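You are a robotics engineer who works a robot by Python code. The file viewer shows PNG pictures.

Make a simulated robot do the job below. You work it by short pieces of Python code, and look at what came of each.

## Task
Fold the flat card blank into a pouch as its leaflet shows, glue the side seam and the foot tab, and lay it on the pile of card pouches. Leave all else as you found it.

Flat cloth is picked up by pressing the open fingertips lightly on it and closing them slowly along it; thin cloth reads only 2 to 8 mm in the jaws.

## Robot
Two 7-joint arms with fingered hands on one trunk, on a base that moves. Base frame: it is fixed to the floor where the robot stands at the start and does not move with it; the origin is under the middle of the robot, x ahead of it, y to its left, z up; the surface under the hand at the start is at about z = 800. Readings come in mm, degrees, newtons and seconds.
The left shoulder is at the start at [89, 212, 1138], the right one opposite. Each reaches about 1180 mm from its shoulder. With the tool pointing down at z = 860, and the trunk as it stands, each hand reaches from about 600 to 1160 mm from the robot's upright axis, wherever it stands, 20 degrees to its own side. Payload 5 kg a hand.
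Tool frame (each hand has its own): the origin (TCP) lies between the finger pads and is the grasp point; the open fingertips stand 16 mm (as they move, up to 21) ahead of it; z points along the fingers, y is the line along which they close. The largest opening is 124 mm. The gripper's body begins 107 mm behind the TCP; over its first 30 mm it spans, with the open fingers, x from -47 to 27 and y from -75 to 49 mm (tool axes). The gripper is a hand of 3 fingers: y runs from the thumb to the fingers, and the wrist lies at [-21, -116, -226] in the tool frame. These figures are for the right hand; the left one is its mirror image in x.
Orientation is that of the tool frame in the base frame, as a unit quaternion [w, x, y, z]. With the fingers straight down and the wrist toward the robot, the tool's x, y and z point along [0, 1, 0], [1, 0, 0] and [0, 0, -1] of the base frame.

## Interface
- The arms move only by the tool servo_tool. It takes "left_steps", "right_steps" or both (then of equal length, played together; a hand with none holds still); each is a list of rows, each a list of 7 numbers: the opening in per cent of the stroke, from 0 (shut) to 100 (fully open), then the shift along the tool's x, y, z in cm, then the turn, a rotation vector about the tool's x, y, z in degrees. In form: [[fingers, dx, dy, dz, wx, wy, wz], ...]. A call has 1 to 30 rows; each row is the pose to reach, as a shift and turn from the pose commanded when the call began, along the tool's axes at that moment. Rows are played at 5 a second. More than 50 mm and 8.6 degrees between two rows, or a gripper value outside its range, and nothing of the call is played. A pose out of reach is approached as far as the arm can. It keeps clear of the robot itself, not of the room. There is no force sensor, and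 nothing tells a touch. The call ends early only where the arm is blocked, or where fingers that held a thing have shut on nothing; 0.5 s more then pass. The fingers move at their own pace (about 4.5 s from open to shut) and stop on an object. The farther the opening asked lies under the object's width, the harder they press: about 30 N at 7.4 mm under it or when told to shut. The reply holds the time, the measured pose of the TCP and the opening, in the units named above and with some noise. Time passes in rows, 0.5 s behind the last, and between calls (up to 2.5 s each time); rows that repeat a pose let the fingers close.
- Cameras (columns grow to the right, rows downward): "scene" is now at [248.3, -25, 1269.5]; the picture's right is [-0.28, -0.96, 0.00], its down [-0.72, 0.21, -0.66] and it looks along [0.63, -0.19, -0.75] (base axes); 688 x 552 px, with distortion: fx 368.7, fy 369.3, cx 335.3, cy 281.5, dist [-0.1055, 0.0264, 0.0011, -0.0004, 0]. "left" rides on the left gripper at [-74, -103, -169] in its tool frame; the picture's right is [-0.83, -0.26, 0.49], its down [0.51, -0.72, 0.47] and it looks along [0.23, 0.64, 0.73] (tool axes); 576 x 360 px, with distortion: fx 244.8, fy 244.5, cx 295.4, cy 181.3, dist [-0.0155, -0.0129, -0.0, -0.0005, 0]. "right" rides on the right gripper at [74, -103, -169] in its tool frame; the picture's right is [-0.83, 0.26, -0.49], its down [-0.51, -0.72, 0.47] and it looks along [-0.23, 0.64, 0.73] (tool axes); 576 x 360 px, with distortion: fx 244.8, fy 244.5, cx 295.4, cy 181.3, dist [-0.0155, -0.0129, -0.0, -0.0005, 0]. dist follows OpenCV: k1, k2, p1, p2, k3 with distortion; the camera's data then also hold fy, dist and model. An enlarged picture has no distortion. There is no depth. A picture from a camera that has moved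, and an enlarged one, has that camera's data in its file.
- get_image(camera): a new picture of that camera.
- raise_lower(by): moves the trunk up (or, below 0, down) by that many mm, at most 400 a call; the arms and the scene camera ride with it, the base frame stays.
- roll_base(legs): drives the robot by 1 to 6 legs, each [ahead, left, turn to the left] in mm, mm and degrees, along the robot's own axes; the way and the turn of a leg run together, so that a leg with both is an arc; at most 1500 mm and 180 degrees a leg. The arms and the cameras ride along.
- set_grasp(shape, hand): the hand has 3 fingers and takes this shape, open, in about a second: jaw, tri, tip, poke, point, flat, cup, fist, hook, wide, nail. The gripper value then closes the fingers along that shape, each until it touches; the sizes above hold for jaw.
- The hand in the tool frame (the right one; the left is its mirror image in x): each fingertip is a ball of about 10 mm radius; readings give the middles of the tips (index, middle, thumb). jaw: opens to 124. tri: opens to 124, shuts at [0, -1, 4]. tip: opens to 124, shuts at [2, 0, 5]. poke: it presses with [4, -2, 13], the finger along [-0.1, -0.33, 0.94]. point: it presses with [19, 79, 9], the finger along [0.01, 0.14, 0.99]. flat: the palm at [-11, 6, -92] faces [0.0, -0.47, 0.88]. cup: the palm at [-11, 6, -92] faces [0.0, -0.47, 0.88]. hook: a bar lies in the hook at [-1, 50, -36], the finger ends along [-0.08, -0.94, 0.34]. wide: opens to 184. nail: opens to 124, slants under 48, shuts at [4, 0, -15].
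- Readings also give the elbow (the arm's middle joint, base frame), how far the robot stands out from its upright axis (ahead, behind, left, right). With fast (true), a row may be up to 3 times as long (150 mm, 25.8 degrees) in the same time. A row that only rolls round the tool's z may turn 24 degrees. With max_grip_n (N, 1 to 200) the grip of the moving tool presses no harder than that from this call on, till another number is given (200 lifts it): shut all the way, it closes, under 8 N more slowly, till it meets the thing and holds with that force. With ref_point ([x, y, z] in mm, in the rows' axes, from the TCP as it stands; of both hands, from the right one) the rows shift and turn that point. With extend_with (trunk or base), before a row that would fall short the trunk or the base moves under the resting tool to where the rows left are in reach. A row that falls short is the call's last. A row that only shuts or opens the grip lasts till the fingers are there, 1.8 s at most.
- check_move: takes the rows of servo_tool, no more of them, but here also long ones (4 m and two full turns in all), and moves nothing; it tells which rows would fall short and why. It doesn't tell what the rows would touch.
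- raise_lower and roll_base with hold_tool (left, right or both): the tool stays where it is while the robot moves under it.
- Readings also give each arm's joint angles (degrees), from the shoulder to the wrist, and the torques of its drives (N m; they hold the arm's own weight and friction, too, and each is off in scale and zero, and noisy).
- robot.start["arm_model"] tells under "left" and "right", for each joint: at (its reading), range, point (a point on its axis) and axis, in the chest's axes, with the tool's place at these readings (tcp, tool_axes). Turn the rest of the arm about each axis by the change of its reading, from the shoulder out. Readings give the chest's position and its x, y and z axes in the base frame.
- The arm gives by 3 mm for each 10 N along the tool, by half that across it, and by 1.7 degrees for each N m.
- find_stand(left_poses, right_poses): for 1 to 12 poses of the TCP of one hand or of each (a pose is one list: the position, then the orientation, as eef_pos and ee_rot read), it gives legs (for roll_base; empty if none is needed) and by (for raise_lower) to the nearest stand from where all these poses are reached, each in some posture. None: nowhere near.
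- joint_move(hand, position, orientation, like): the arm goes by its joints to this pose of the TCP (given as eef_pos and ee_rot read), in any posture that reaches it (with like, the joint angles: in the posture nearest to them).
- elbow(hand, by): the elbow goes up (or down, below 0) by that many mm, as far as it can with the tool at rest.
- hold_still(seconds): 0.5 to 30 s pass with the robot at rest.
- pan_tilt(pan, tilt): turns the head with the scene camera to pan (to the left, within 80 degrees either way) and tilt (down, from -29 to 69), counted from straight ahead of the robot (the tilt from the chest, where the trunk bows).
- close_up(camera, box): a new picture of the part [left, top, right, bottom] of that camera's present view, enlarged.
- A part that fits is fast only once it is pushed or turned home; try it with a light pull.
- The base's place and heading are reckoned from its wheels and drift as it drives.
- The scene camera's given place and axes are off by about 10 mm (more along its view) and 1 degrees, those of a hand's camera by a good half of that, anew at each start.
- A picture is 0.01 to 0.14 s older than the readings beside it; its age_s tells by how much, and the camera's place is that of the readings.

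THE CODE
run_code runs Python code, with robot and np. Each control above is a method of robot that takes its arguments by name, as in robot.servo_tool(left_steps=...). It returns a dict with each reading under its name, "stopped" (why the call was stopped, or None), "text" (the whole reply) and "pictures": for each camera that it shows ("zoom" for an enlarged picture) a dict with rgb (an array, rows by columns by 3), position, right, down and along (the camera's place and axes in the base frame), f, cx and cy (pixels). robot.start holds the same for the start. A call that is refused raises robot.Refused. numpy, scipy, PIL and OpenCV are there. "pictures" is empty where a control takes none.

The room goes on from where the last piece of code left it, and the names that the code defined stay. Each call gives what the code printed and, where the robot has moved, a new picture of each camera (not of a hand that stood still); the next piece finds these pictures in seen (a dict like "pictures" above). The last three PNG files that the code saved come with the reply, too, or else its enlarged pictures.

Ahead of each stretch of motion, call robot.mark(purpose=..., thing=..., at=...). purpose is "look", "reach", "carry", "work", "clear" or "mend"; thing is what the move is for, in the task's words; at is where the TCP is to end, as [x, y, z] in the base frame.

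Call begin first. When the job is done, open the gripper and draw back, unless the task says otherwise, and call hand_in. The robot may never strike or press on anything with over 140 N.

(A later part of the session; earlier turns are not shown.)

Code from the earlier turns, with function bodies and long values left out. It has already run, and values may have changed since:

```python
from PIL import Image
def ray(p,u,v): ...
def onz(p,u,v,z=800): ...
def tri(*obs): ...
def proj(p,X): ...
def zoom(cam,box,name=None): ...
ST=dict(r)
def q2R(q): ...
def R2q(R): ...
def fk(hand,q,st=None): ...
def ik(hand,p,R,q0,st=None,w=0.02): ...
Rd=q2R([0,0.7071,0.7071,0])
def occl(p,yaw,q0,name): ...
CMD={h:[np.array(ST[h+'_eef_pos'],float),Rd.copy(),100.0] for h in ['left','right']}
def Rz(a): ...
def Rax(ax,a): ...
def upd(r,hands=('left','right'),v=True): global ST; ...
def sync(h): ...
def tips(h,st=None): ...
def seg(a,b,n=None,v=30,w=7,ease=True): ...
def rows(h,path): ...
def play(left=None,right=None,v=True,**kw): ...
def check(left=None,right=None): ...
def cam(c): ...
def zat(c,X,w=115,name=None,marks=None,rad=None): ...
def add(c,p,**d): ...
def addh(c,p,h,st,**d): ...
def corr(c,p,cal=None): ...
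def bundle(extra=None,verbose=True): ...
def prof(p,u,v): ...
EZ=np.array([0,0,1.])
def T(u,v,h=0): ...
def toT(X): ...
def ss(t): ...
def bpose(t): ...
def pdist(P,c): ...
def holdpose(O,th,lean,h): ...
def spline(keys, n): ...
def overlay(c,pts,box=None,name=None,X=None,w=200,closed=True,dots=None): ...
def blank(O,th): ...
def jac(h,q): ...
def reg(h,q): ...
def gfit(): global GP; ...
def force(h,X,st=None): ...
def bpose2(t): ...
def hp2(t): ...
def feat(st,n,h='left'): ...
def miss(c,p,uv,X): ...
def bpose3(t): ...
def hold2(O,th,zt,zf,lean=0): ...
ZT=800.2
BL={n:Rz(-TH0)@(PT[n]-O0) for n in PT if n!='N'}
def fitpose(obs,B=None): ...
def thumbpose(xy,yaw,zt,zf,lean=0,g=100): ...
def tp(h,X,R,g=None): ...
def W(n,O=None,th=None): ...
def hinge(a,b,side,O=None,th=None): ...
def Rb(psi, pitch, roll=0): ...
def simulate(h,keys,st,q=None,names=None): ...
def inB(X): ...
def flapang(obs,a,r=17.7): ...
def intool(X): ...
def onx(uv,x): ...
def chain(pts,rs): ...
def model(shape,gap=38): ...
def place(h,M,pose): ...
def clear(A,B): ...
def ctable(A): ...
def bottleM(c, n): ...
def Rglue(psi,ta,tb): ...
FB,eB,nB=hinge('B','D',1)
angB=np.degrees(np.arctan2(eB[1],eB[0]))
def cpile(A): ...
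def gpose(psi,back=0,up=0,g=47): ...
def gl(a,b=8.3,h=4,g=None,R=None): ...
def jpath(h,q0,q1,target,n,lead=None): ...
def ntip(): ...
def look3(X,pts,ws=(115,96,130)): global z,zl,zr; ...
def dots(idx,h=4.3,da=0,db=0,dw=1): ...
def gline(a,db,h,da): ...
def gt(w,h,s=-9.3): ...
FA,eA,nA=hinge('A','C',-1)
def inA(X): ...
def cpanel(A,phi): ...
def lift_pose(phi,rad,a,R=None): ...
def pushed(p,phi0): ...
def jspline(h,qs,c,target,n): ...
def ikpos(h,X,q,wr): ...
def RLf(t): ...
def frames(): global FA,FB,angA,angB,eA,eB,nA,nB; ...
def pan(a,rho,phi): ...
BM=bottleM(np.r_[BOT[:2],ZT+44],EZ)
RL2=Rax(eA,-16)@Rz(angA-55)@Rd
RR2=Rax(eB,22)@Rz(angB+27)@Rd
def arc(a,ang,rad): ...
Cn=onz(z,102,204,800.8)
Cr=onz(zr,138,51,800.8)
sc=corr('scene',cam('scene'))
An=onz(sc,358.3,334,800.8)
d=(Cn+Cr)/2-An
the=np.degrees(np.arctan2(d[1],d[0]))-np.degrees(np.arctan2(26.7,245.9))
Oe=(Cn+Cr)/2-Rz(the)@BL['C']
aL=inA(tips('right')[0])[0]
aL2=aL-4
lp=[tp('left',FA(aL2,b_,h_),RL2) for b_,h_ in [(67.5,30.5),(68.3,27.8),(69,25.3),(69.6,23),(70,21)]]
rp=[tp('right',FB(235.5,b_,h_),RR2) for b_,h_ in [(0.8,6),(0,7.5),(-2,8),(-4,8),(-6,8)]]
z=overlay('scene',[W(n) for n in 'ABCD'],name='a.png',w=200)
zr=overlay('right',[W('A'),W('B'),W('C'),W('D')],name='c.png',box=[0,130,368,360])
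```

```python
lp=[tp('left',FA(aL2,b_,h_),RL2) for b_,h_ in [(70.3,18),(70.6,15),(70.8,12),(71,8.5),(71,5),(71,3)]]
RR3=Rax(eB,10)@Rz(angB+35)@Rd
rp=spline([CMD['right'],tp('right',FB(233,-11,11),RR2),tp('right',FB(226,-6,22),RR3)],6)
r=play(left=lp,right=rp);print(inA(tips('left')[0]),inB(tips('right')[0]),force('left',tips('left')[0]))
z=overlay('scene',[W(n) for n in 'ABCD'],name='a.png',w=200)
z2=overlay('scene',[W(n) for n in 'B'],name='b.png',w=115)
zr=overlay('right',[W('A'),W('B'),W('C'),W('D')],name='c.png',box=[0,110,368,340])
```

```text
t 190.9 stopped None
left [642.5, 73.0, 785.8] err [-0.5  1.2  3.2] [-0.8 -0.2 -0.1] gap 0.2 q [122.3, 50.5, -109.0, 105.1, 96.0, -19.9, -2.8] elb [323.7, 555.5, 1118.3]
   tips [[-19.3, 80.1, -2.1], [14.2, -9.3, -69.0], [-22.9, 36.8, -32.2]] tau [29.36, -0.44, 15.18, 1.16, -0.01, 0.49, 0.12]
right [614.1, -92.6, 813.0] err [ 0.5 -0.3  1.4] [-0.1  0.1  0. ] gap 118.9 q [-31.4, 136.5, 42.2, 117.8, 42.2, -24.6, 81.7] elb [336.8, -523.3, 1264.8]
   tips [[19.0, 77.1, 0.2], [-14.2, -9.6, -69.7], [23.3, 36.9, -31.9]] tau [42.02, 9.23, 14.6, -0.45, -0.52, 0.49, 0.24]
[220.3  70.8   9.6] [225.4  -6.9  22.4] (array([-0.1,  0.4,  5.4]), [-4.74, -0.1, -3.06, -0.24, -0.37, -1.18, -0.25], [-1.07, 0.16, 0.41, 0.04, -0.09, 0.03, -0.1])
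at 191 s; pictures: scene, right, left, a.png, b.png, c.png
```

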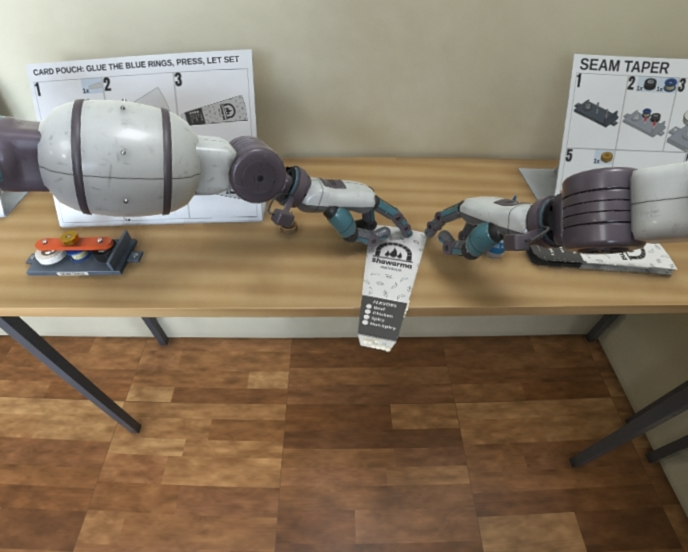

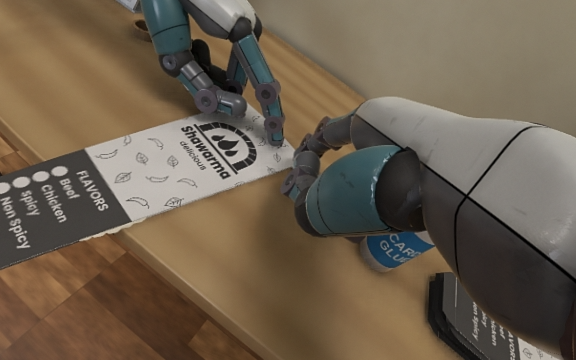

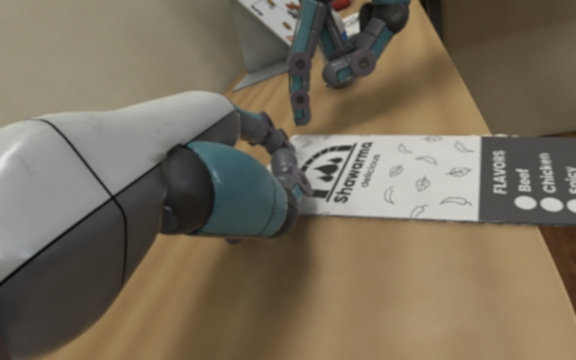

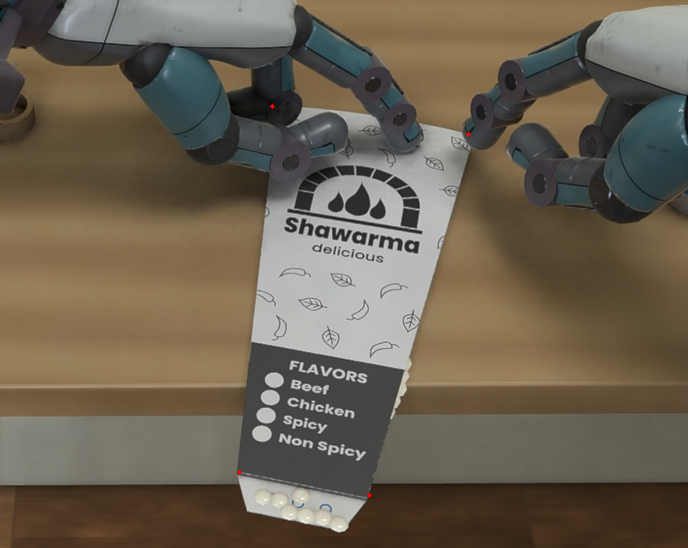

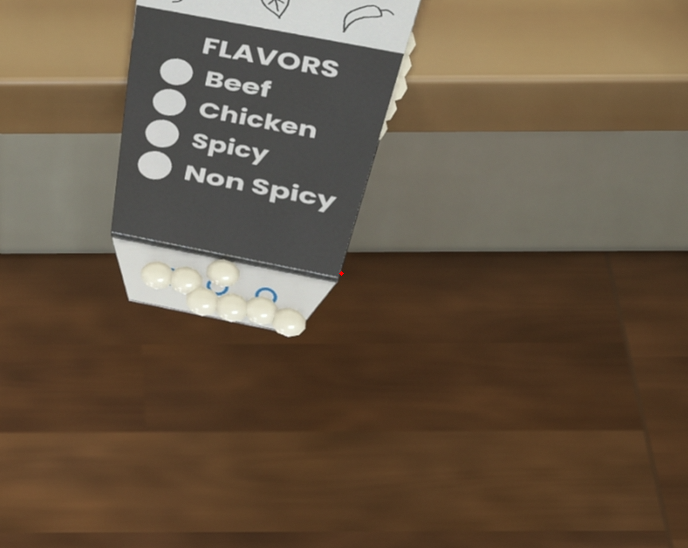

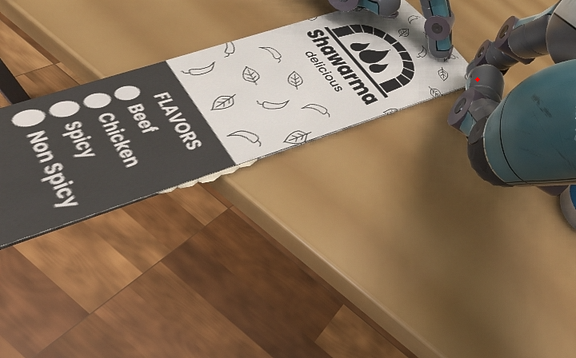

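```python
eS,eW=Rz(the)[:,0],Rz(the)[:,1]
def FT(s,w,h): return np.r_[Oe[:2],800.5]+Rz(the)@[s,w,h]
RT2=Rax(eW,-25)@Rax(eS,2)@Rz(the+78)@Rd
RS0=Rax(eB,8)@Rz(angB+42)@Rd;RS1=Rax(eB,4)@Rz(angB+72)@Rd
rp=[tp('right',FB(224,2,21),RS0),tp('right',FB(222,8,15),RS0),tp('right',FB(222,8.5,9),RS0),tp('right',FB(222,8.5,3.5),RS0),tp('right',FB(222,8.5,3.5),RS0)]
rp+=seg(rp[-1],tp('right',FB(40,9,3.5),RS1),n=20)
rp2=spline([rp[-1],tp('right',FB(39,9,20),RS1),tp('right',FT(-15,-5,32),Rax(eW,-12)@Rz(the+74)@Rd),tp('right',FT(-42,14,14),RT2),tp('right',FT(-38,17,-7),RT2)],11)
LM=place('left',model('point'),CMD['left'])
print([round(clear(place('right',model('point'),p),BM)) for p in rp[:8]],[round(clear(place('right',model('point'),p),LM)) for p in rp[:8]])
simulate('right',[CMD['right'],rp[4],rp[-1],rp2[-1],tp('right',FT(10,0,8),RT2)],ST)
tx=robot.check_move(right_steps=rows('right',rp[:5]+rp[6::2]+rp2))['text'];print(tx)
assert 'every row' in tx
robot.mark(purpose='work',thing='side seam',at=rp[-1][0].round().tolist())
r=play(left=[tp('left',FA(aL2,70,1),RL2)],right=rp);print(inB(tips('right')[0]),force('right',tips('right')[0]),force('left',tips('left')[0]))
assert not r['stopped']
robot.mark(purpose='reach',thing='foot tab',at=rp2[-1][0].round().tolist())
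r=play(right=rp2[:6])
z=overlay('scene',[W(n) for n in 'ABCD'],name='a.png',w=200)
zr=overlay('right',[W('A'),W('B')],name='c.png',w=150)
```

```text
[32, 36, 34, 32, 32, 35, 39, 43] [16, 9, 7, 6, 6, 7, 9, 13]
0 [-31.6 139.9  39.6 115.1  41.7 -19.1  77.5] 0.0 elb [ 351.8 -501.8 1273.1] wr [ 532.8 -199.4 1004.6]
1 [-21.3 141.4  27.2 128.3  33.7  -5.8  64. ] 0.0 elb [ 327.6 -496.4 1333.4] wr [ 444.6 -211.6 1014.8]
2 [-34.9 135.5  38.6 143.    4.4 -35.1  59.9] 3.0 elb [ 337.1 -530.4 1243.4] wr [ 321.2 -167.3  990. ]
3 [-29.6 134.7  36.5 138.4   7.5 -27.4  58.8] 0.0 elb [ 321.5 -536.3 1271.4] wr [ 365.4 -184.5 1005.7]
right hand would fall short: row 24, 25 (row 24: joint 4 at its end (1 is at the shoulder); short by 8.0 mm and 3.0 degrees; another posture of the arm reaches the last pose; with extend_with the robot looks for a place from which the rows are in reach)
right fingertips at the last pose, as now bent (base frame): [[412.0, 36.0, 793.0], [397.0, -57.0, 858.0], [388.0, -3.0, 815.0]]
Traceback (most recent call last):
  File "code90", line 13, in <module>
    assert 'every row' in tx
           ^^^^^^^^^^^^^^^^^
AssertionError
at 191 s; pictures: scene
```

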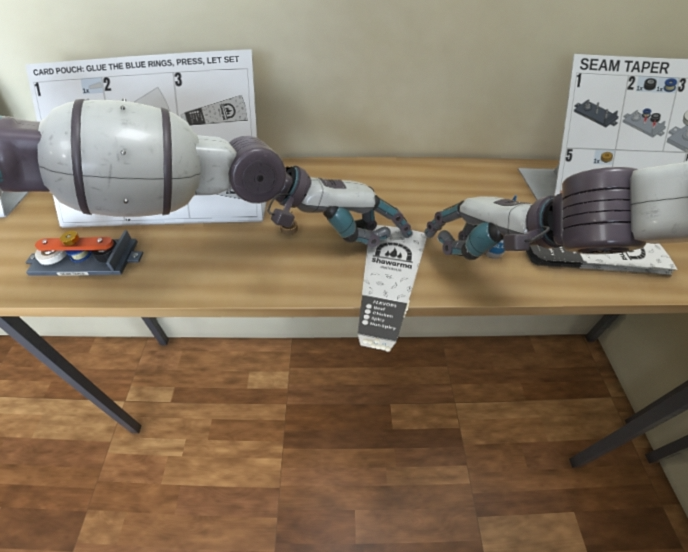

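```python
RT2=Rax(eW,-24)@Rax(eS,0)@Rz(the+86)@Rd
RS0=Rax(eB,5)@Rz(angB+40)@Rd;RS1=Rax(eB,-2)@Rz(angB+60)@Rd
rp=[tp('right',FB(222,2,21),RS0),tp('right',FB(219,7.5,15),RS0),tp('right',FB(219,8,9),RS0),tp('right',FB(219,8,4),RS0),tp('right',FB(219,8,4),RS0)]
rp+=seg(rp[-1],tp('right',FB(40,9,4),RS1),n=20)
rp2=spline([rp[-1],tp('right',FB(39,9,20),RS1),tp('right',FT(-15,-5,32),Rax(eW,-14)@Rz(the+72)@Rd),tp('right',FT(-40,14,14),RT2),tp('right',FT(-36,17,-7),RT2)],12)
print([round(clear(place('right',model('point'),p),BM)) for p in rp[:8]],[round(clear(place('right',model('point'),p),LM)) for p in rp[:8]])
simulate('right',[CMD['right'],rp[4],rp[-1],rp2[5],rp2[-1],tp('right',FT(10,0,8),RT2)],ST)
tx=robot.check_move(right_steps=rows('right',rp[:5]+rp[6::2]+rp2))['text'];print(tx)
assert 'every row' in tx
robot.mark(purpose='work',thing='side seam',at=rp[-1][0].round().tolist())
r=play(left=[tp('left',FA(aL2,70,1),RL2)],right=rp);print(inB(tips('right')[0]),force('right',tips('right')[0]),force('left',tips('left')[0]))
assert not r['stopped']
robot.mark(purpose='reach',thing='foot tab',at=rp2[-1][0].round().tolist())
r=play(right=rp2[:7])
z=overlay('scene',[W(n) for n in 'ABCD'],name='a.png',w=200)
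zr=overlay('right',[W('A'),W('B')],name='c.png',w=150)
```

```text
[38, 43, 43, 41, 41, 44, 48, 53] [16, 10, 8, 7, 7, 9, 11, 15]
0 [-30.1 141.6  39.2 116.4  44.1 -23.3  78. ] 0.0 elb [ 355.7 -490.4 1286.3] wr [ 526.  -184.1 1015.1]
1 [-21.7 141.5  32.4 133.9  40.5 -23.4  68.9] 0.0 elb [ 329.6 -493.4 1334.2] wr [ 407.9 -175.2 1036. ]
2 [-21.5 136.8  34.  140.6  26.3 -24.7  60.6] 0.0 elb [ 309.  -523.6 1322.1] wr [ 361.  -180.2 1047.1]
3 [-28.8 140.1  36.2 140.8  12.7 -28.5  53.1] 0.0 elb [ 345.4 -501.6 1289.4] wr [ 345.4 -157.8 1010. ]
4 [-23.8 140.2  33.2 135.7  15.4 -20.3  52. ] 0.0 elb [ 331.4 -501.8 1318.1] wr [ 391.3 -175.1 1025. ]
every row is in reach
right fingertips at the last pose, as now bent (base frame): [[414.0, 36.0, 793.0], [410.0, -52.0, 867.0], [395.0, -4.0, 819.0]]
t 196.4 stopped None
left [643.9, 71.3, 787.6] err [ 1.  -1.5  7. ] [-1.2 -0.6  0.1] gap 0.2 q [122.8, 50.5, -109.9, 105.1, 96.8, -18.7, -3.4] elb [320.8, 560.8, 1123.0]
   tips [[-17.8, 78.3, 1.4], [14.2, -9.3, -69.0], [-22.9, 36.8, -32.2]] tau [27.4, 1.12, 11.13, 0.83, -0.3, -0.93, 0.06]
right [461.0, -78.0, 810.3] err [ 2.1 -0.7  3.5] [ 1.  -0.6 -0.6] gap 118.9 q [-25.8, 136.1, 38.2, 133.9, 46.4, -27.4, 59.8] elb [317.4, -525.7, 1296.0]
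   tips [[19.0, 78.1, -1.6], [-14.2, -9.6, -69.7], [23.3, 36.9, -31.9]] tau [30.2, 12.05, 9.25, 2.58, 0.57, 0.51, -0.12]
[42.8  8.  10.4] (array([ 3.3, -1.9,  9.4]), [-6.78, 0.55, -3.52, 1.83, 0.98, -0.14, -0.41], [-0.97, -1.54, 0.71, -1.08, 0.3, 0.06, -0.09]) (array([ 1.5, -2.3,  9.1]), [-6.7, 1.64, -7.07, -0.5, -0.66, -2.61, -0.31], [0.07, 0.34, -0.15, 0.3, -0.12, 0.03, -0.01])
t 198.5 stopped None
right [426.4, -62.3, 830.5] err [-0.1 -1.1  0.3] [ 0.2  0.  -0. ] gap 118.9 q [-27.0, 131.8, 40.9, 141.3, 33.5, -27.8, 45.2] elb [301.4, -553.1, 1276.1]
   tips [[18.5, 77.6, 0.0], [-14.2, -9.6, -69.7], [23.3, 36.9, -31.9]] tau [32.55, 10.99, 12.48, 1.44, -0.46, 0.56, 0.39]
at 198 s; pictures: scene, right, left, a.png, c.png
```

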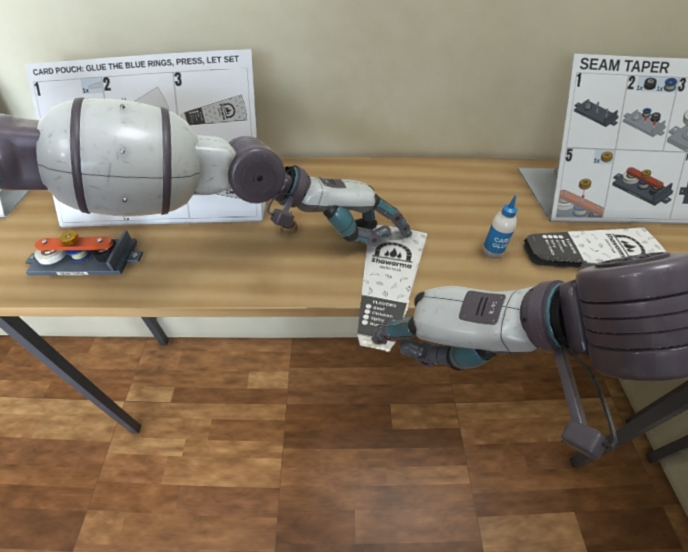

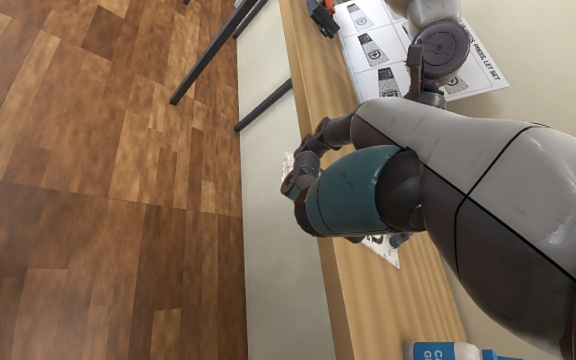

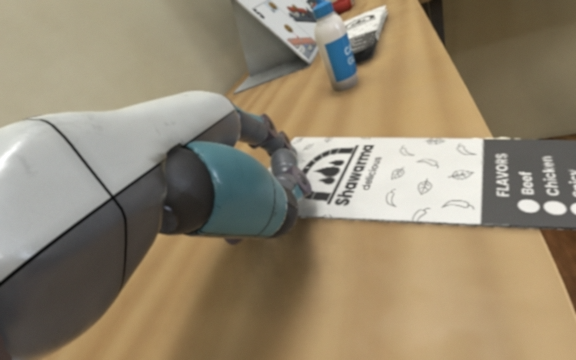

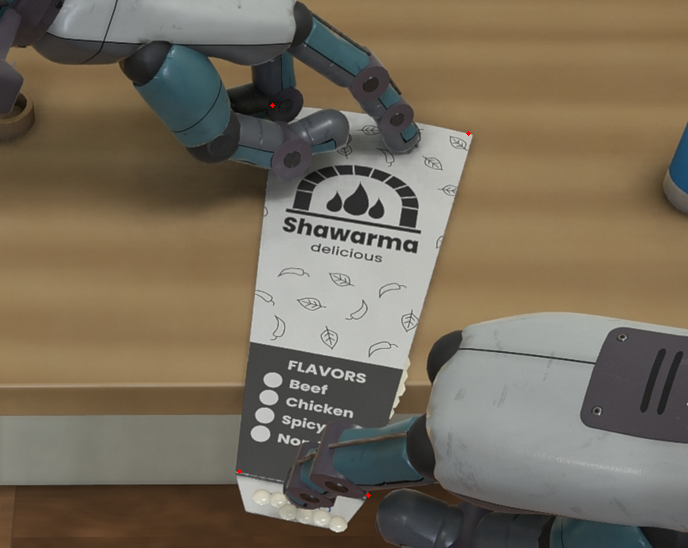

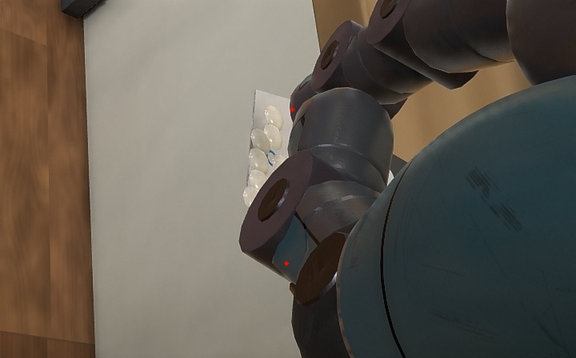

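```python
Oe=Oe-eS*1.2;frames()
r=play(right=rp2[7:],v=False)
pp=[(-30,17,-8),(-25.5,17,-7),(-23,17,-4),(-20.5,17,0),(-18,16.5,4.5),(-15.5,15,9),(-12,13,13),(-8,11,16.5)]
path=[tp('right',FT(*a),RT2) for a in pp]
robot.mark(purpose='work',thing='foot tab',at=tp('right',FT(10,0,5),RT2)[0].round().tolist())
r=play(right=path);print((tips('right')[0]-FT(0,0,0))@Rz(the))
z=overlay('scene',[W(n) for n in 'AB'],name='a.png',w=115)
zr=overlay('right',[W('A'),W('B')],name='c.png',w=150)
```

```text
t 202.5 stopped None
right [453.0, -47.4, 820.9] err [ 0.5  0.1 -1.2] [ 0.4 -0.  -0. ] gap 118.9 q [-27.7, 136.1, 40.0, 138.2, 27.3, -24.8, 38.8] elb [321.4, -528.9, 1286.0]
   tips [[18.5, 77.6, 0.0], [-14.2, -9.6, -69.7], [23.3, 36.9, -31.9]] tau [34.44, 8.72, 12.53, 1.27, -0.54, 0.38, 0.41]
[-6.9 10.2 15.6]
at 203 s; pictures: scene, right, left, a.png, c.png
```

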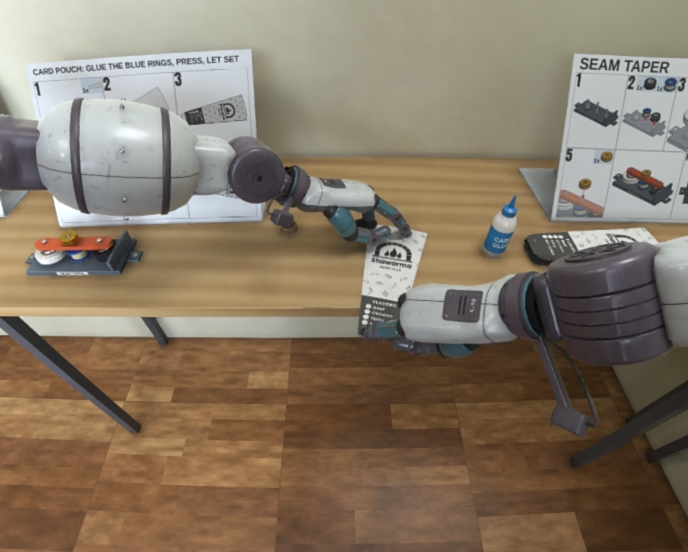

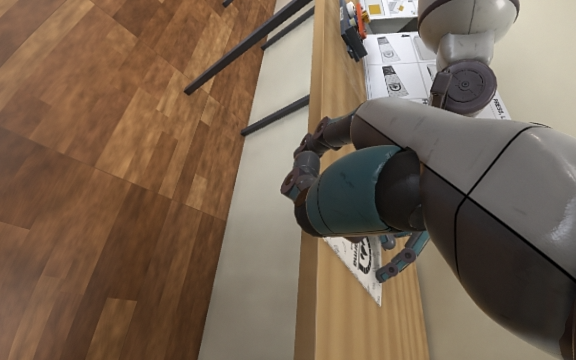

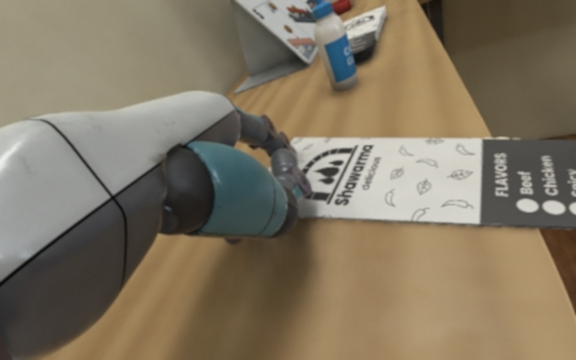

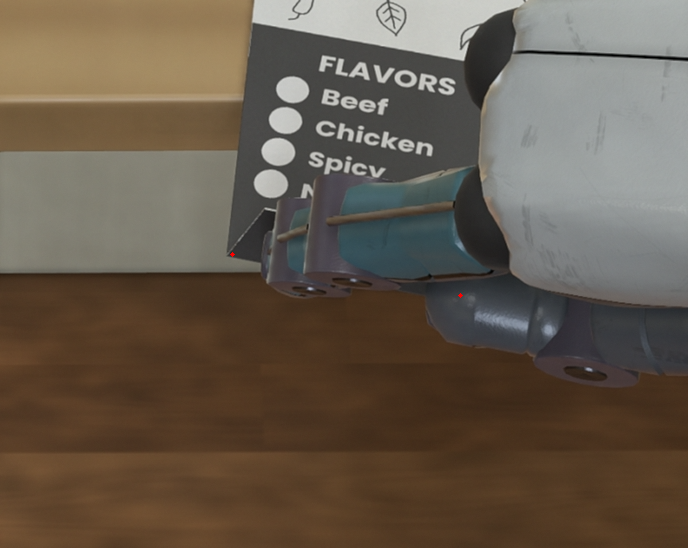

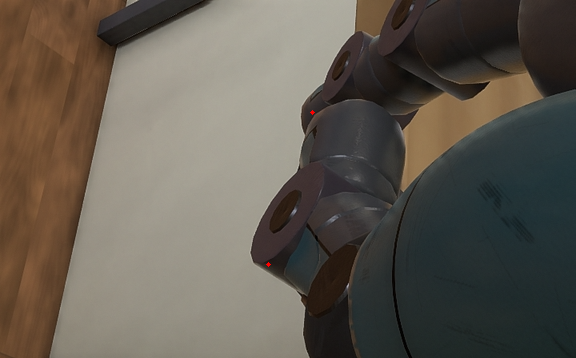

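```python
def RT3(t): return Rax(eW,-24+18*t)@Rax(eS,-2*t)@Rz(the+86-18*t)@Rd
pp=[(-5,9,18.5),(-1.5,7,19),(2.5,5,18.5),(6,3,17),(8.5,1,14.5),(10,0,11.5),(10,0,8),(10,0,4.5)]
path=[tp('right',FT(*a),RT3(min(1,(i+1)/6))) for i,a in enumerate(pp)]
simulate('right',[CMD['right'],path[-1]],ST)
r=play(right=path);print((tips('right')[0]-FT(0,0,0))@Rz(the),force('right',tips('right')[0]),force('left',tips('left')[0]))
z=overlay('scene',[W(n) for n in 'AB'],name='a.png',w=115)
zr=overlay('right',[W('A'),W('B')],name='c.png',w=150)
```

```text
0 [-26.2 138.3  38.3 134.7  44.3 -23.4  48.6] 0.0 elb [ 328.  -512.4 1298.8] wr [ 397.9 -165.8 1031.8]
t 204.7 stopped None
right [445.6, -59.5, 809.7] err [-0.4 -0.9  3.6] [ 1.5 -0.2  0. ] gap 118.9 q [-26.2, 137.1, 38.1, 134.9, 43.4, -22.2, 48.7] elb [324.7, -520.3, 1297.4]
   tips [[18.6, 79.1, -0.7], [-14.2, -9.6, -69.7], [23.3, 36.9, -31.9]] tau [29.99, 11.79, 9.63, 0.87, 0.04, 0.07, 0.04]
[10.2 -0.4 10.6] (array([-0.7, -4.6, 11.4]), [-6.9, 0.75, -2.89, -0.19, 0.33, -0.66, -0.27], [-1.8, -1.54, 0.57, -0.47, 0.09, 0.03, -0.08]) (array([ 1.5, -2.1,  9.2]), [-6.24, 0.83, -6.4, -0.45, -0.67, -2.66, -0.26], [0.51, -0.33, 0.48, 0.25, -0.12, -0.05, 0.06])
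at 205 s; pictures: scene, right, left, a.png, c.png
```

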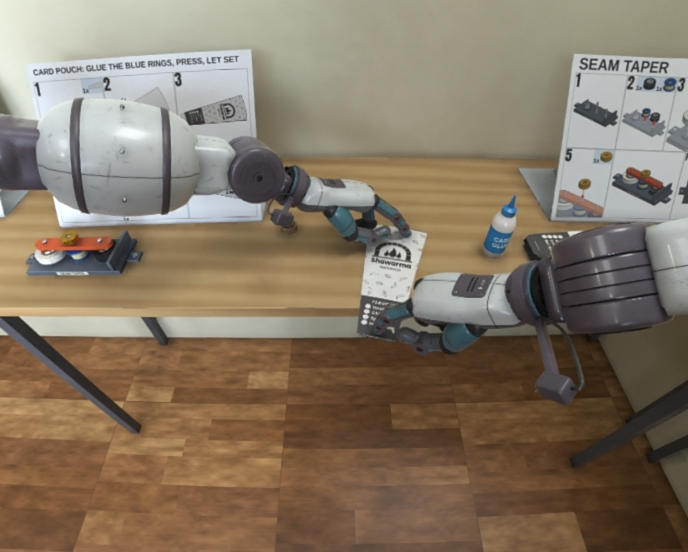

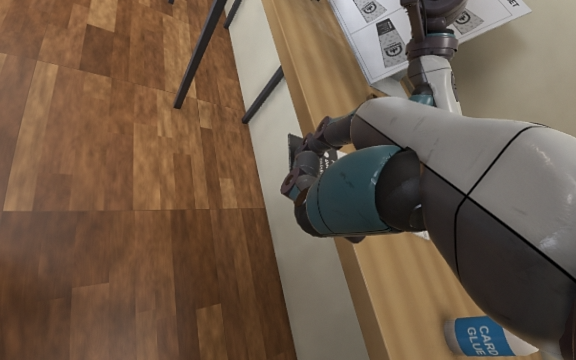

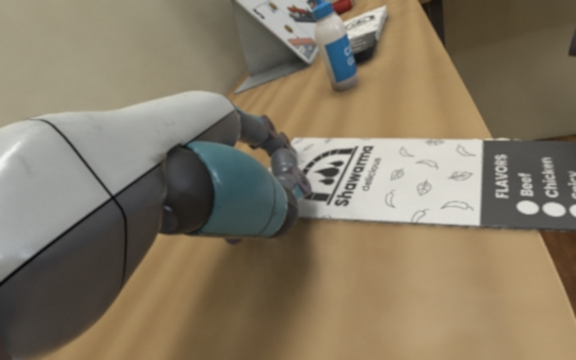

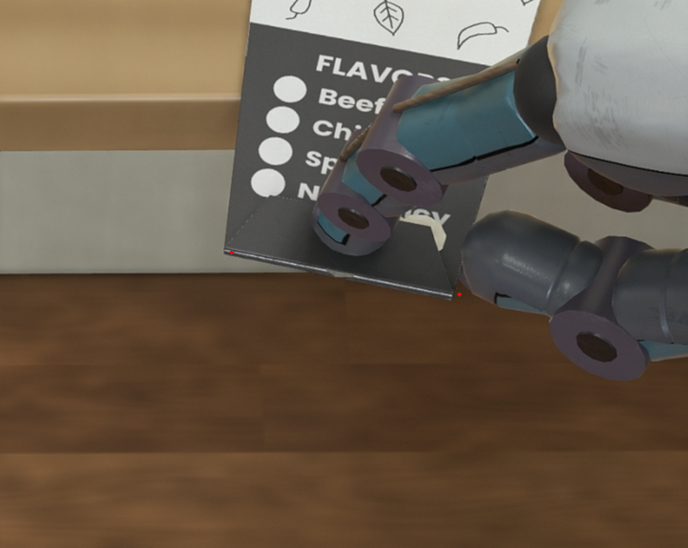

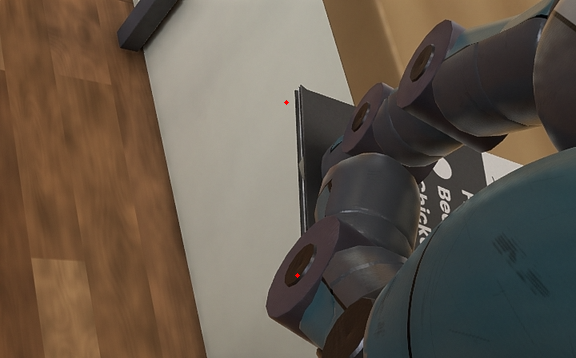

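```python
def glueview():
    a=overlay('scene',[],X=FT(15,-10,2),w=115)['im'][140:400,220:520];b=zoom('left',[460,110,556,170])['rgb'][60:320,100:500]
    return np.hstack([a,b])
GV=[glueview()]
robot.mark(purpose='work',thing='side seam and foot tab',at=CMD['right'][0].round().tolist())
r=robot.hold_still(seconds=30);upd(r);GV.append(glueview())
Image.fromarray(np.vstack(GV)).save('a.png')
```

```text
t 234.7 stopped None
left [643.5, 71.5, 787.5] err [ 0.6 -1.3  6.9] [-1.4 -0.6  0.1] gap 0.1 q [123.0, 50.5, -109.9, 105.2, 96.7, -18.8, -3.1] elb [323.2, 560.8, 1119.8]
   tips [[-19.0, 76.9, 0.7], [14.2, -9.3, -69.0], [-22.9, 36.8, -32.2]] tau [27.67, -0.27, 11.37, 1.23, -0.34, -0.75, 0.16]
right [446.6, -59.5, 809.6] err [ 0.6 -0.9  3.5] [ 1.7 -0.3  0. ] gap 0.0 q [-26.4, 136.9, 38.4, 134.9, 43.1, -22.2, 48.9] elb [323.1, -522.2, 1292.9]
   tips [[18.6, 76.6, 0.9], [-14.2, -9.6, -69.7], [23.3, 36.9, -31.9]] tau [30.16, 10.97, 8.25, 1.49, 0.16, -0.33, -0.13]
at 235 s; pictures: scene, right, left, a.png
```

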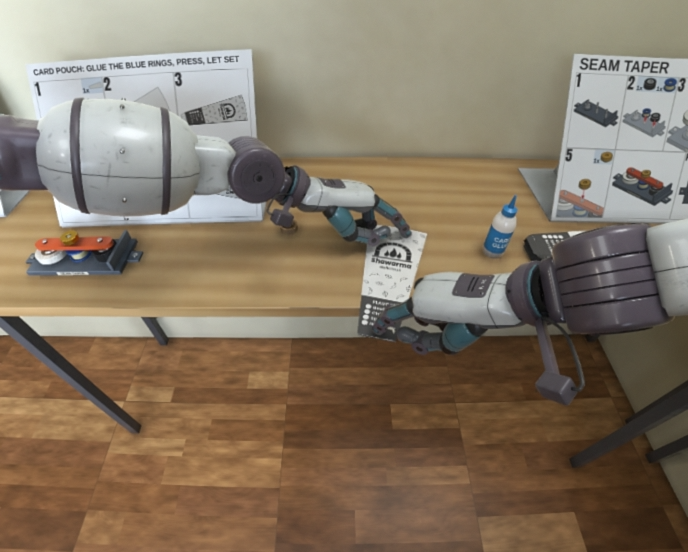

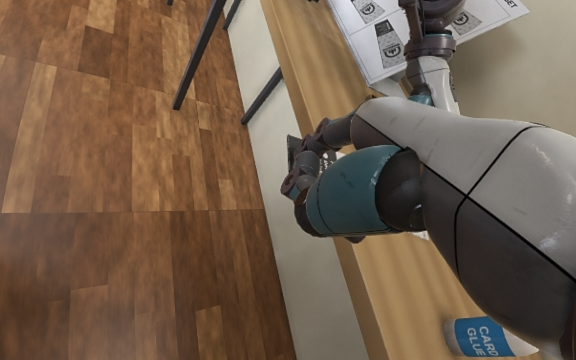

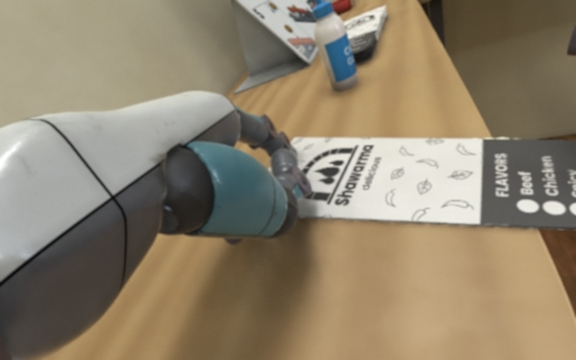

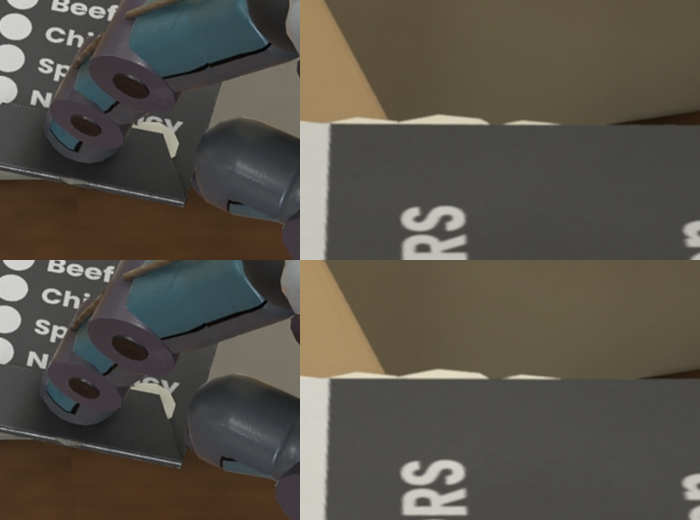

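```python
r=robot.hold_still(seconds=30);upd(r);GV.append(glueview())
Image.fromarray(np.vstack(GV)).save('a.png')
for g in GV:
    a=g[115:165,140:185].reshape(-1,3).astype(float);i=np.argsort(a[:,0]-a[:,2])[-60:];print(a[i].mean(0),g[60:80,40:60].reshape(-1,3).max(0))
```

```text
t 264.7 stopped None
left [644.4, 71.6, 786.0] err [ 1.5 -1.2  5.4] [-1.2 -0.6 -0. ] gap 119.0 q [123.0, 50.5, -109.9, 105.2, 96.7, -18.9, -3.1] elb [323.0, 558.0, 1118.5]
   tips [[-19.0, 76.9, 0.7], [14.2, -9.3, -69.0], [-22.9, 36.8, -32.2]] tau [28.8, -0.57, 12.55, 1.12, -0.18, -0.65, -0.04]
right [446.3, -59.4, 809.6] err [ 0.3 -0.8  3.5] [ 1.7 -0.3  0.1] gap 0.0 q [-26.4, 136.9, 38.3, 134.9, 43.1, -22.1, 48.8] elb [321.9, -524.3, 1292.9]
   tips [[18.6, 76.5, -0.1], [-14.2, -9.6, -69.7], [23.3, 36.9, -31.9]] tau [29.74, 10.73, 8.3, 0.99, 0.18, -0.54, -0.04]
[168.9 165.4 147.6] [209 209 207]
[168.9 165.5 147.8] [208 207 205]
[168.5 165.2 147.6] [210 210 207]
at 265 s; pictures: scene, left, a.png
```

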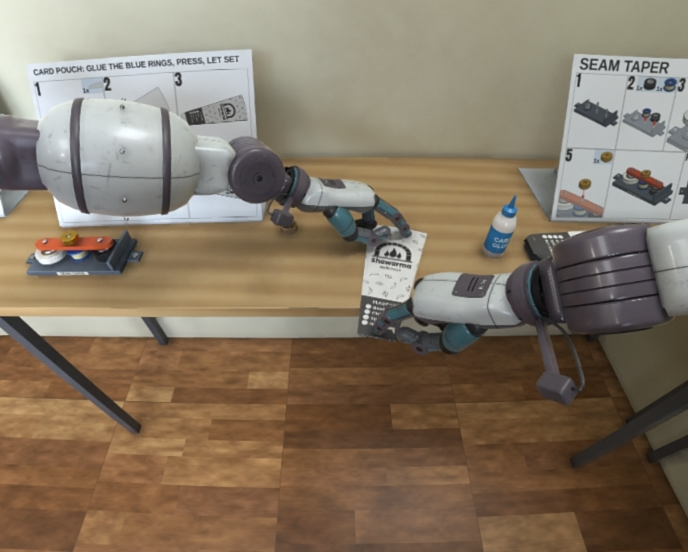

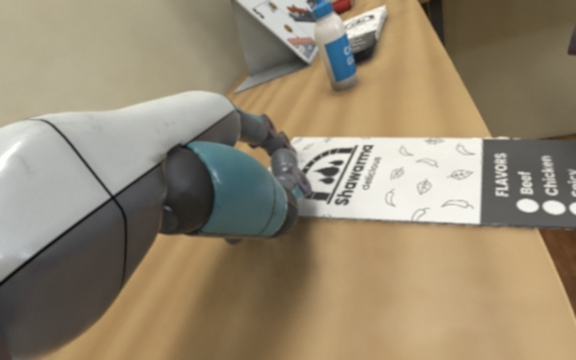

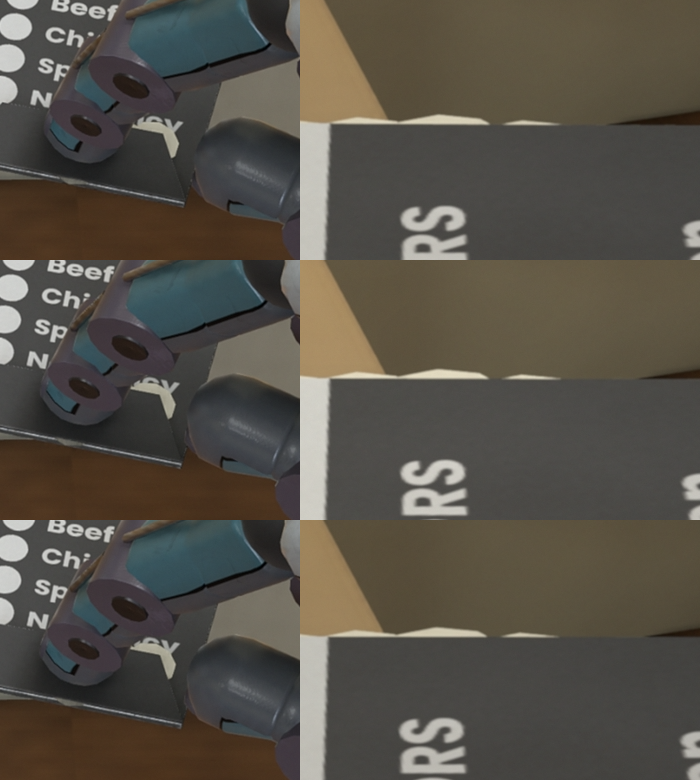

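```python
path=[tp('right',FT(10,0,h_),RT3(1)) for h_ in [7,10,13,16,18]]
robot.mark(purpose='clear',thing='foot tab',at=path[-1][0].round().tolist())
r=play(right=path);print((tips('right')[0]-FT(0,0,0))@Rz(the))
z=overlay('scene',[W(n) for n in 'AB'],name='a.png',w=115)
zr=overlay('right',[W('A'),W('B')],name='c.png',w=150)
```

```text
t 266.0 stopped None
right [446.3, -60.1, 819.4] err [ 0.3 -1.5 -0.2] [-0.1 -0.   0. ] gap 0.0 q [-24.3, 138.1, 38.0, 135.2, 47.5, -22.9, 46.5] elb [322.9, -512.3, 1307.4]
   tips [[18.3, 77.0, -0.6], [-14.2, -9.6, -69.7], [23.3, 36.9, -31.9]] tau [36.34, 9.34, 12.83, 0.78, -0.3, 0.74, 0.31]
[10.3 -3.1 17.9]
at 266 s; pictures: scene, right, left, a.png, c.png
```

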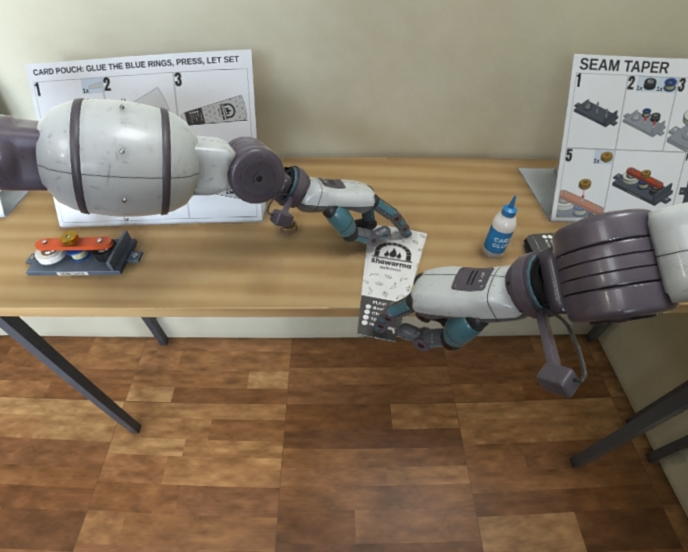

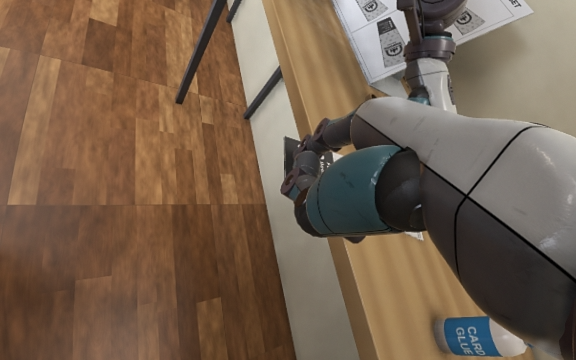

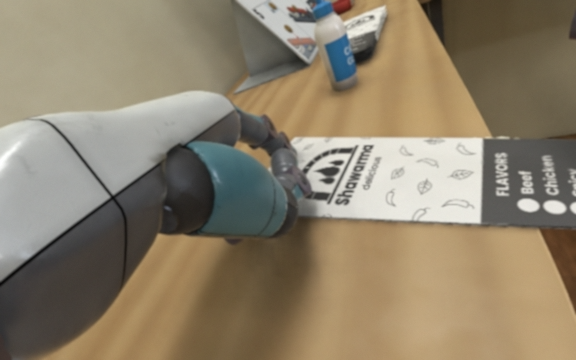

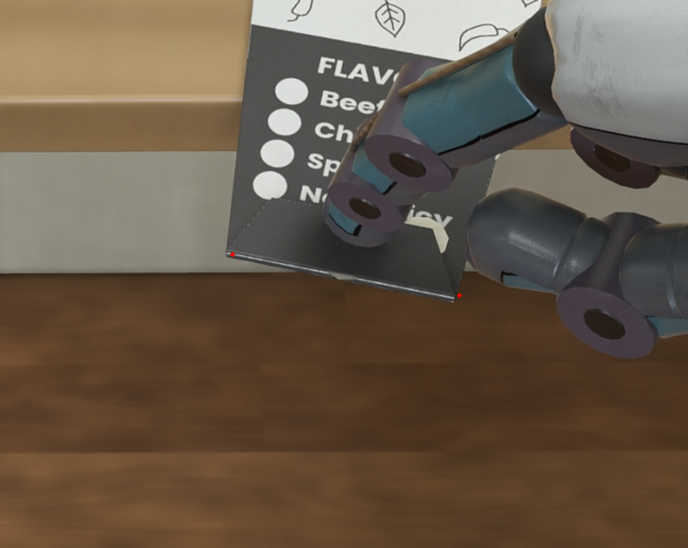

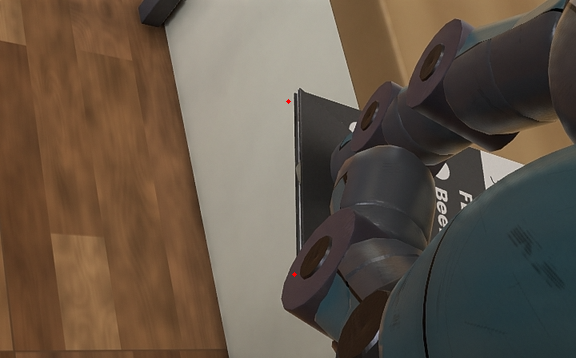

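```python
RGp=Rz(the+90)@Rd
c=CMD['right'];rp=spline([c,[c[0]+[-2,6,22],c[1],100],[FT(8,-25,45),Rz(the+82)@Rd,100]],9)
l0=tp('left',FA(aL2,70.5,7),RL2);l1=[l0[0]-eS*25,RL2,100]
lp=[tp('left',FA(aL2,70.5,4),RL2),l0]+seg(l0,l1,n=5)+[[l1[0]+EZ*h_,RL2,100] for h_ in [2,6,11,15]]
simulate('right',[c,rp[-1],[FT(10,0,3),RGp,70]],ST)
robot.mark(purpose='carry',thing='card pouch',at=l1[0].round().tolist())
r=play(left=lp,right=rp)
robot.mark(purpose='reach',thing='card pouch',at=FT(10,0,3).round().tolist())
r=robot.set_grasp(shape='jaw',hand='right');upd(r,['right'])
z=overlay('scene',[W(n)-eS*25 for n in 'ABCD'],name='a.png',w=220)
zr=overlay('right',[W(n)-eS*25 for n in 'AB'],name='b.png',w=200)
zl=overlay('left',[W(n)-eS*25 for n in 'CD'],name='c.png',box=[250,80,576,284])
```

```text
0 [-29.8 140.9  49.5 126.4  98.4 -23.   -6. ] 0.0 elb [ 351.6 -491.  1289.9] wr [ 460.6 -121.5 1071. ]
1 [-37.7 144.   53.1 121.8 102.8 -24.4 -18.6] 0.0 elb [ 382.9 -468.9 1246. ] wr [ 479.1  -94.7 1029. ]
t 269.3 stopped None
left [617.0, 72.5, 801.8] err [0.3 0.1 0.2] [-0.3 -0.   0.1] gap 0.0 q [126.1, 52.3, -112.0, 110.1, 89.5, -19.9, 5.6] elb [309.0, 570.0, 1135.6]
   tips [[-19.0, 76.9, 0.7], [14.2, -9.3, -69.0], [-22.9, 36.8, -32.2]] tau [32.17, -1.37, 17.46, 1.14, 0.15, 1.81, 0.35]
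right [456.3, -5.3, 844.9] err [ 0.  -1.5 -0.6] [-0.1  0.   0.1] gap 0.0 q [-25.6, 144.1, 44.0, 126.3, 103.1, -18.2, -9.0] elb [351.8, -470.3, 1321.5]
   tips [[18.5, 78.8, -0.3], [-14.2, -9.6, -69.7], [23.3, 36.9, -31.9]] tau [39.61, 7.48, 13.12, -0.69, 0.33, 1.14, 0.35]
t 270.2 stopped None
right [456.2, -5.2, 844.8] err [-0.1 -1.4 -0.7] [-0.2  0.   0.2] gap 115.4 q [-25.6, 144.1, 44.1, 126.3, 103.2, -18.2, -9.0] elb [352.8, -471.8, 1320.4]
   tips [[7.8, 67.7, 5.5], [-16.1, 67.1, 5.2], [1.8, -67.4, 1.9]] tau [39.22, 6.01, 13.4, -0.44, 0.49, 1.0, 0.24]
at 271 s; pictures: scene, right, left, a.png, b.png, c.png
```

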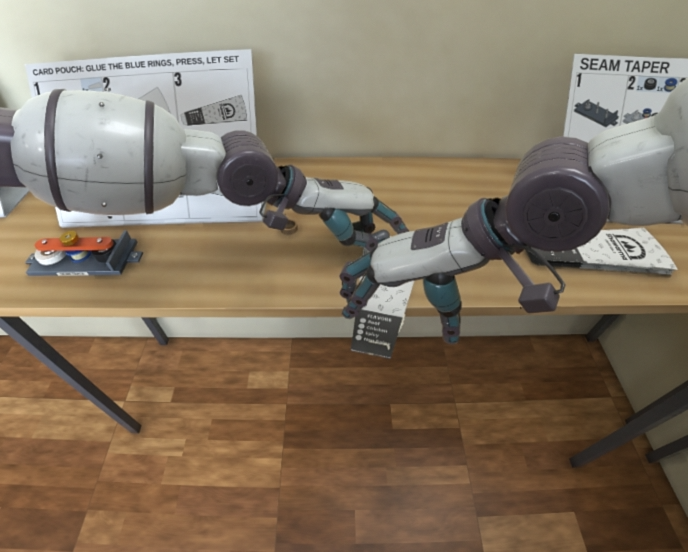

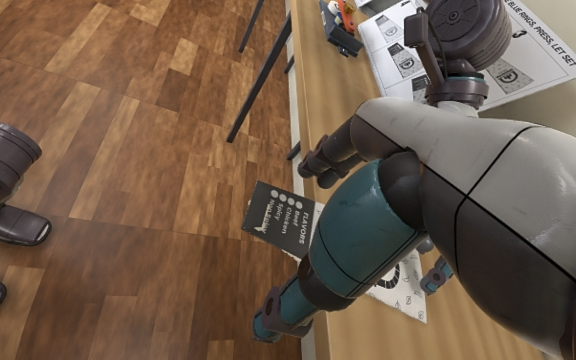

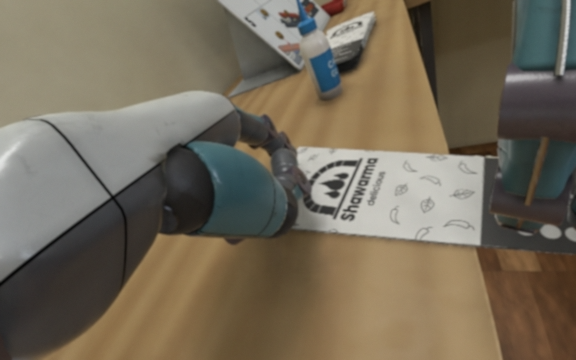

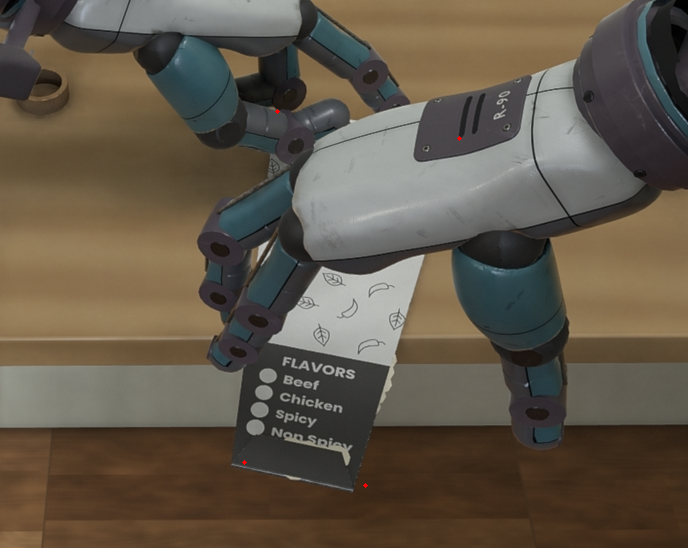

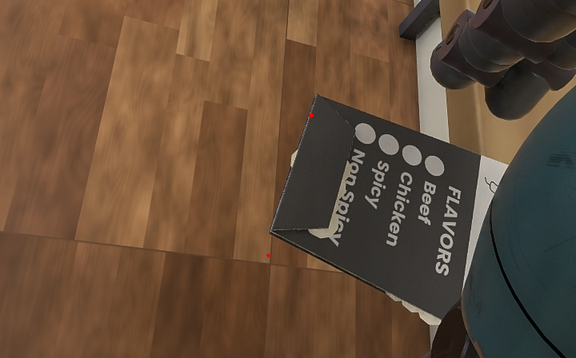

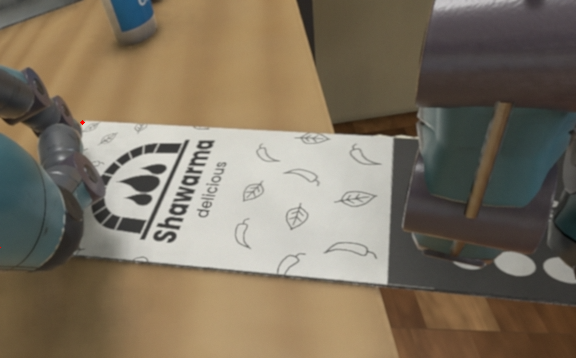

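```python
zr2=overlay('right',[W('D')-eS*25],name='b.png',box=[330,240,490,340])
sr=corr('right',cam('right'))
BP={n:BL[n]+[0,0,1.2] for n in 'ABCD'}
Of,thf,res=fitpose([(z,'A',(232,464)),(z,'B',(353,489)),(zr,'A',(317,95)),(zr,'B',(272,231)),(sr,'D',(426.5,323))],BP);print(Of,thf,res,toT(Of))
print(tri((z,232,464),(zr,317,95)),tri((z,353,489),(zr,272,231)))
zp=overlay('scene',[[712,-228,821.5],[655,-240,821.5],[787,-459,821],[682,-485,821]],name='a.png',box=[505,185,688,331])
zpl=overlay('left',[[712,-228,821.5],[655,-240,821.5],[787,-459,821],[682,-485,821]],name='c.png',box=[285,0,415,81])
```

```text
[421.8  28.1 800.2] -1.6000807587703978 [-2.6 -4.3 -3.  -4.1 -3.3  3.2 -3.1  1.7 -3.6 -0.4] [417.8 -64.6   0. ]
(array([421.2,  55.7, 804.1]), [1.8, 1.8]) (array([420.4,  -1.1, 803.2]), [1.6, 1.6])
at 273 s; pictures: b.png, a.png, c.png
```

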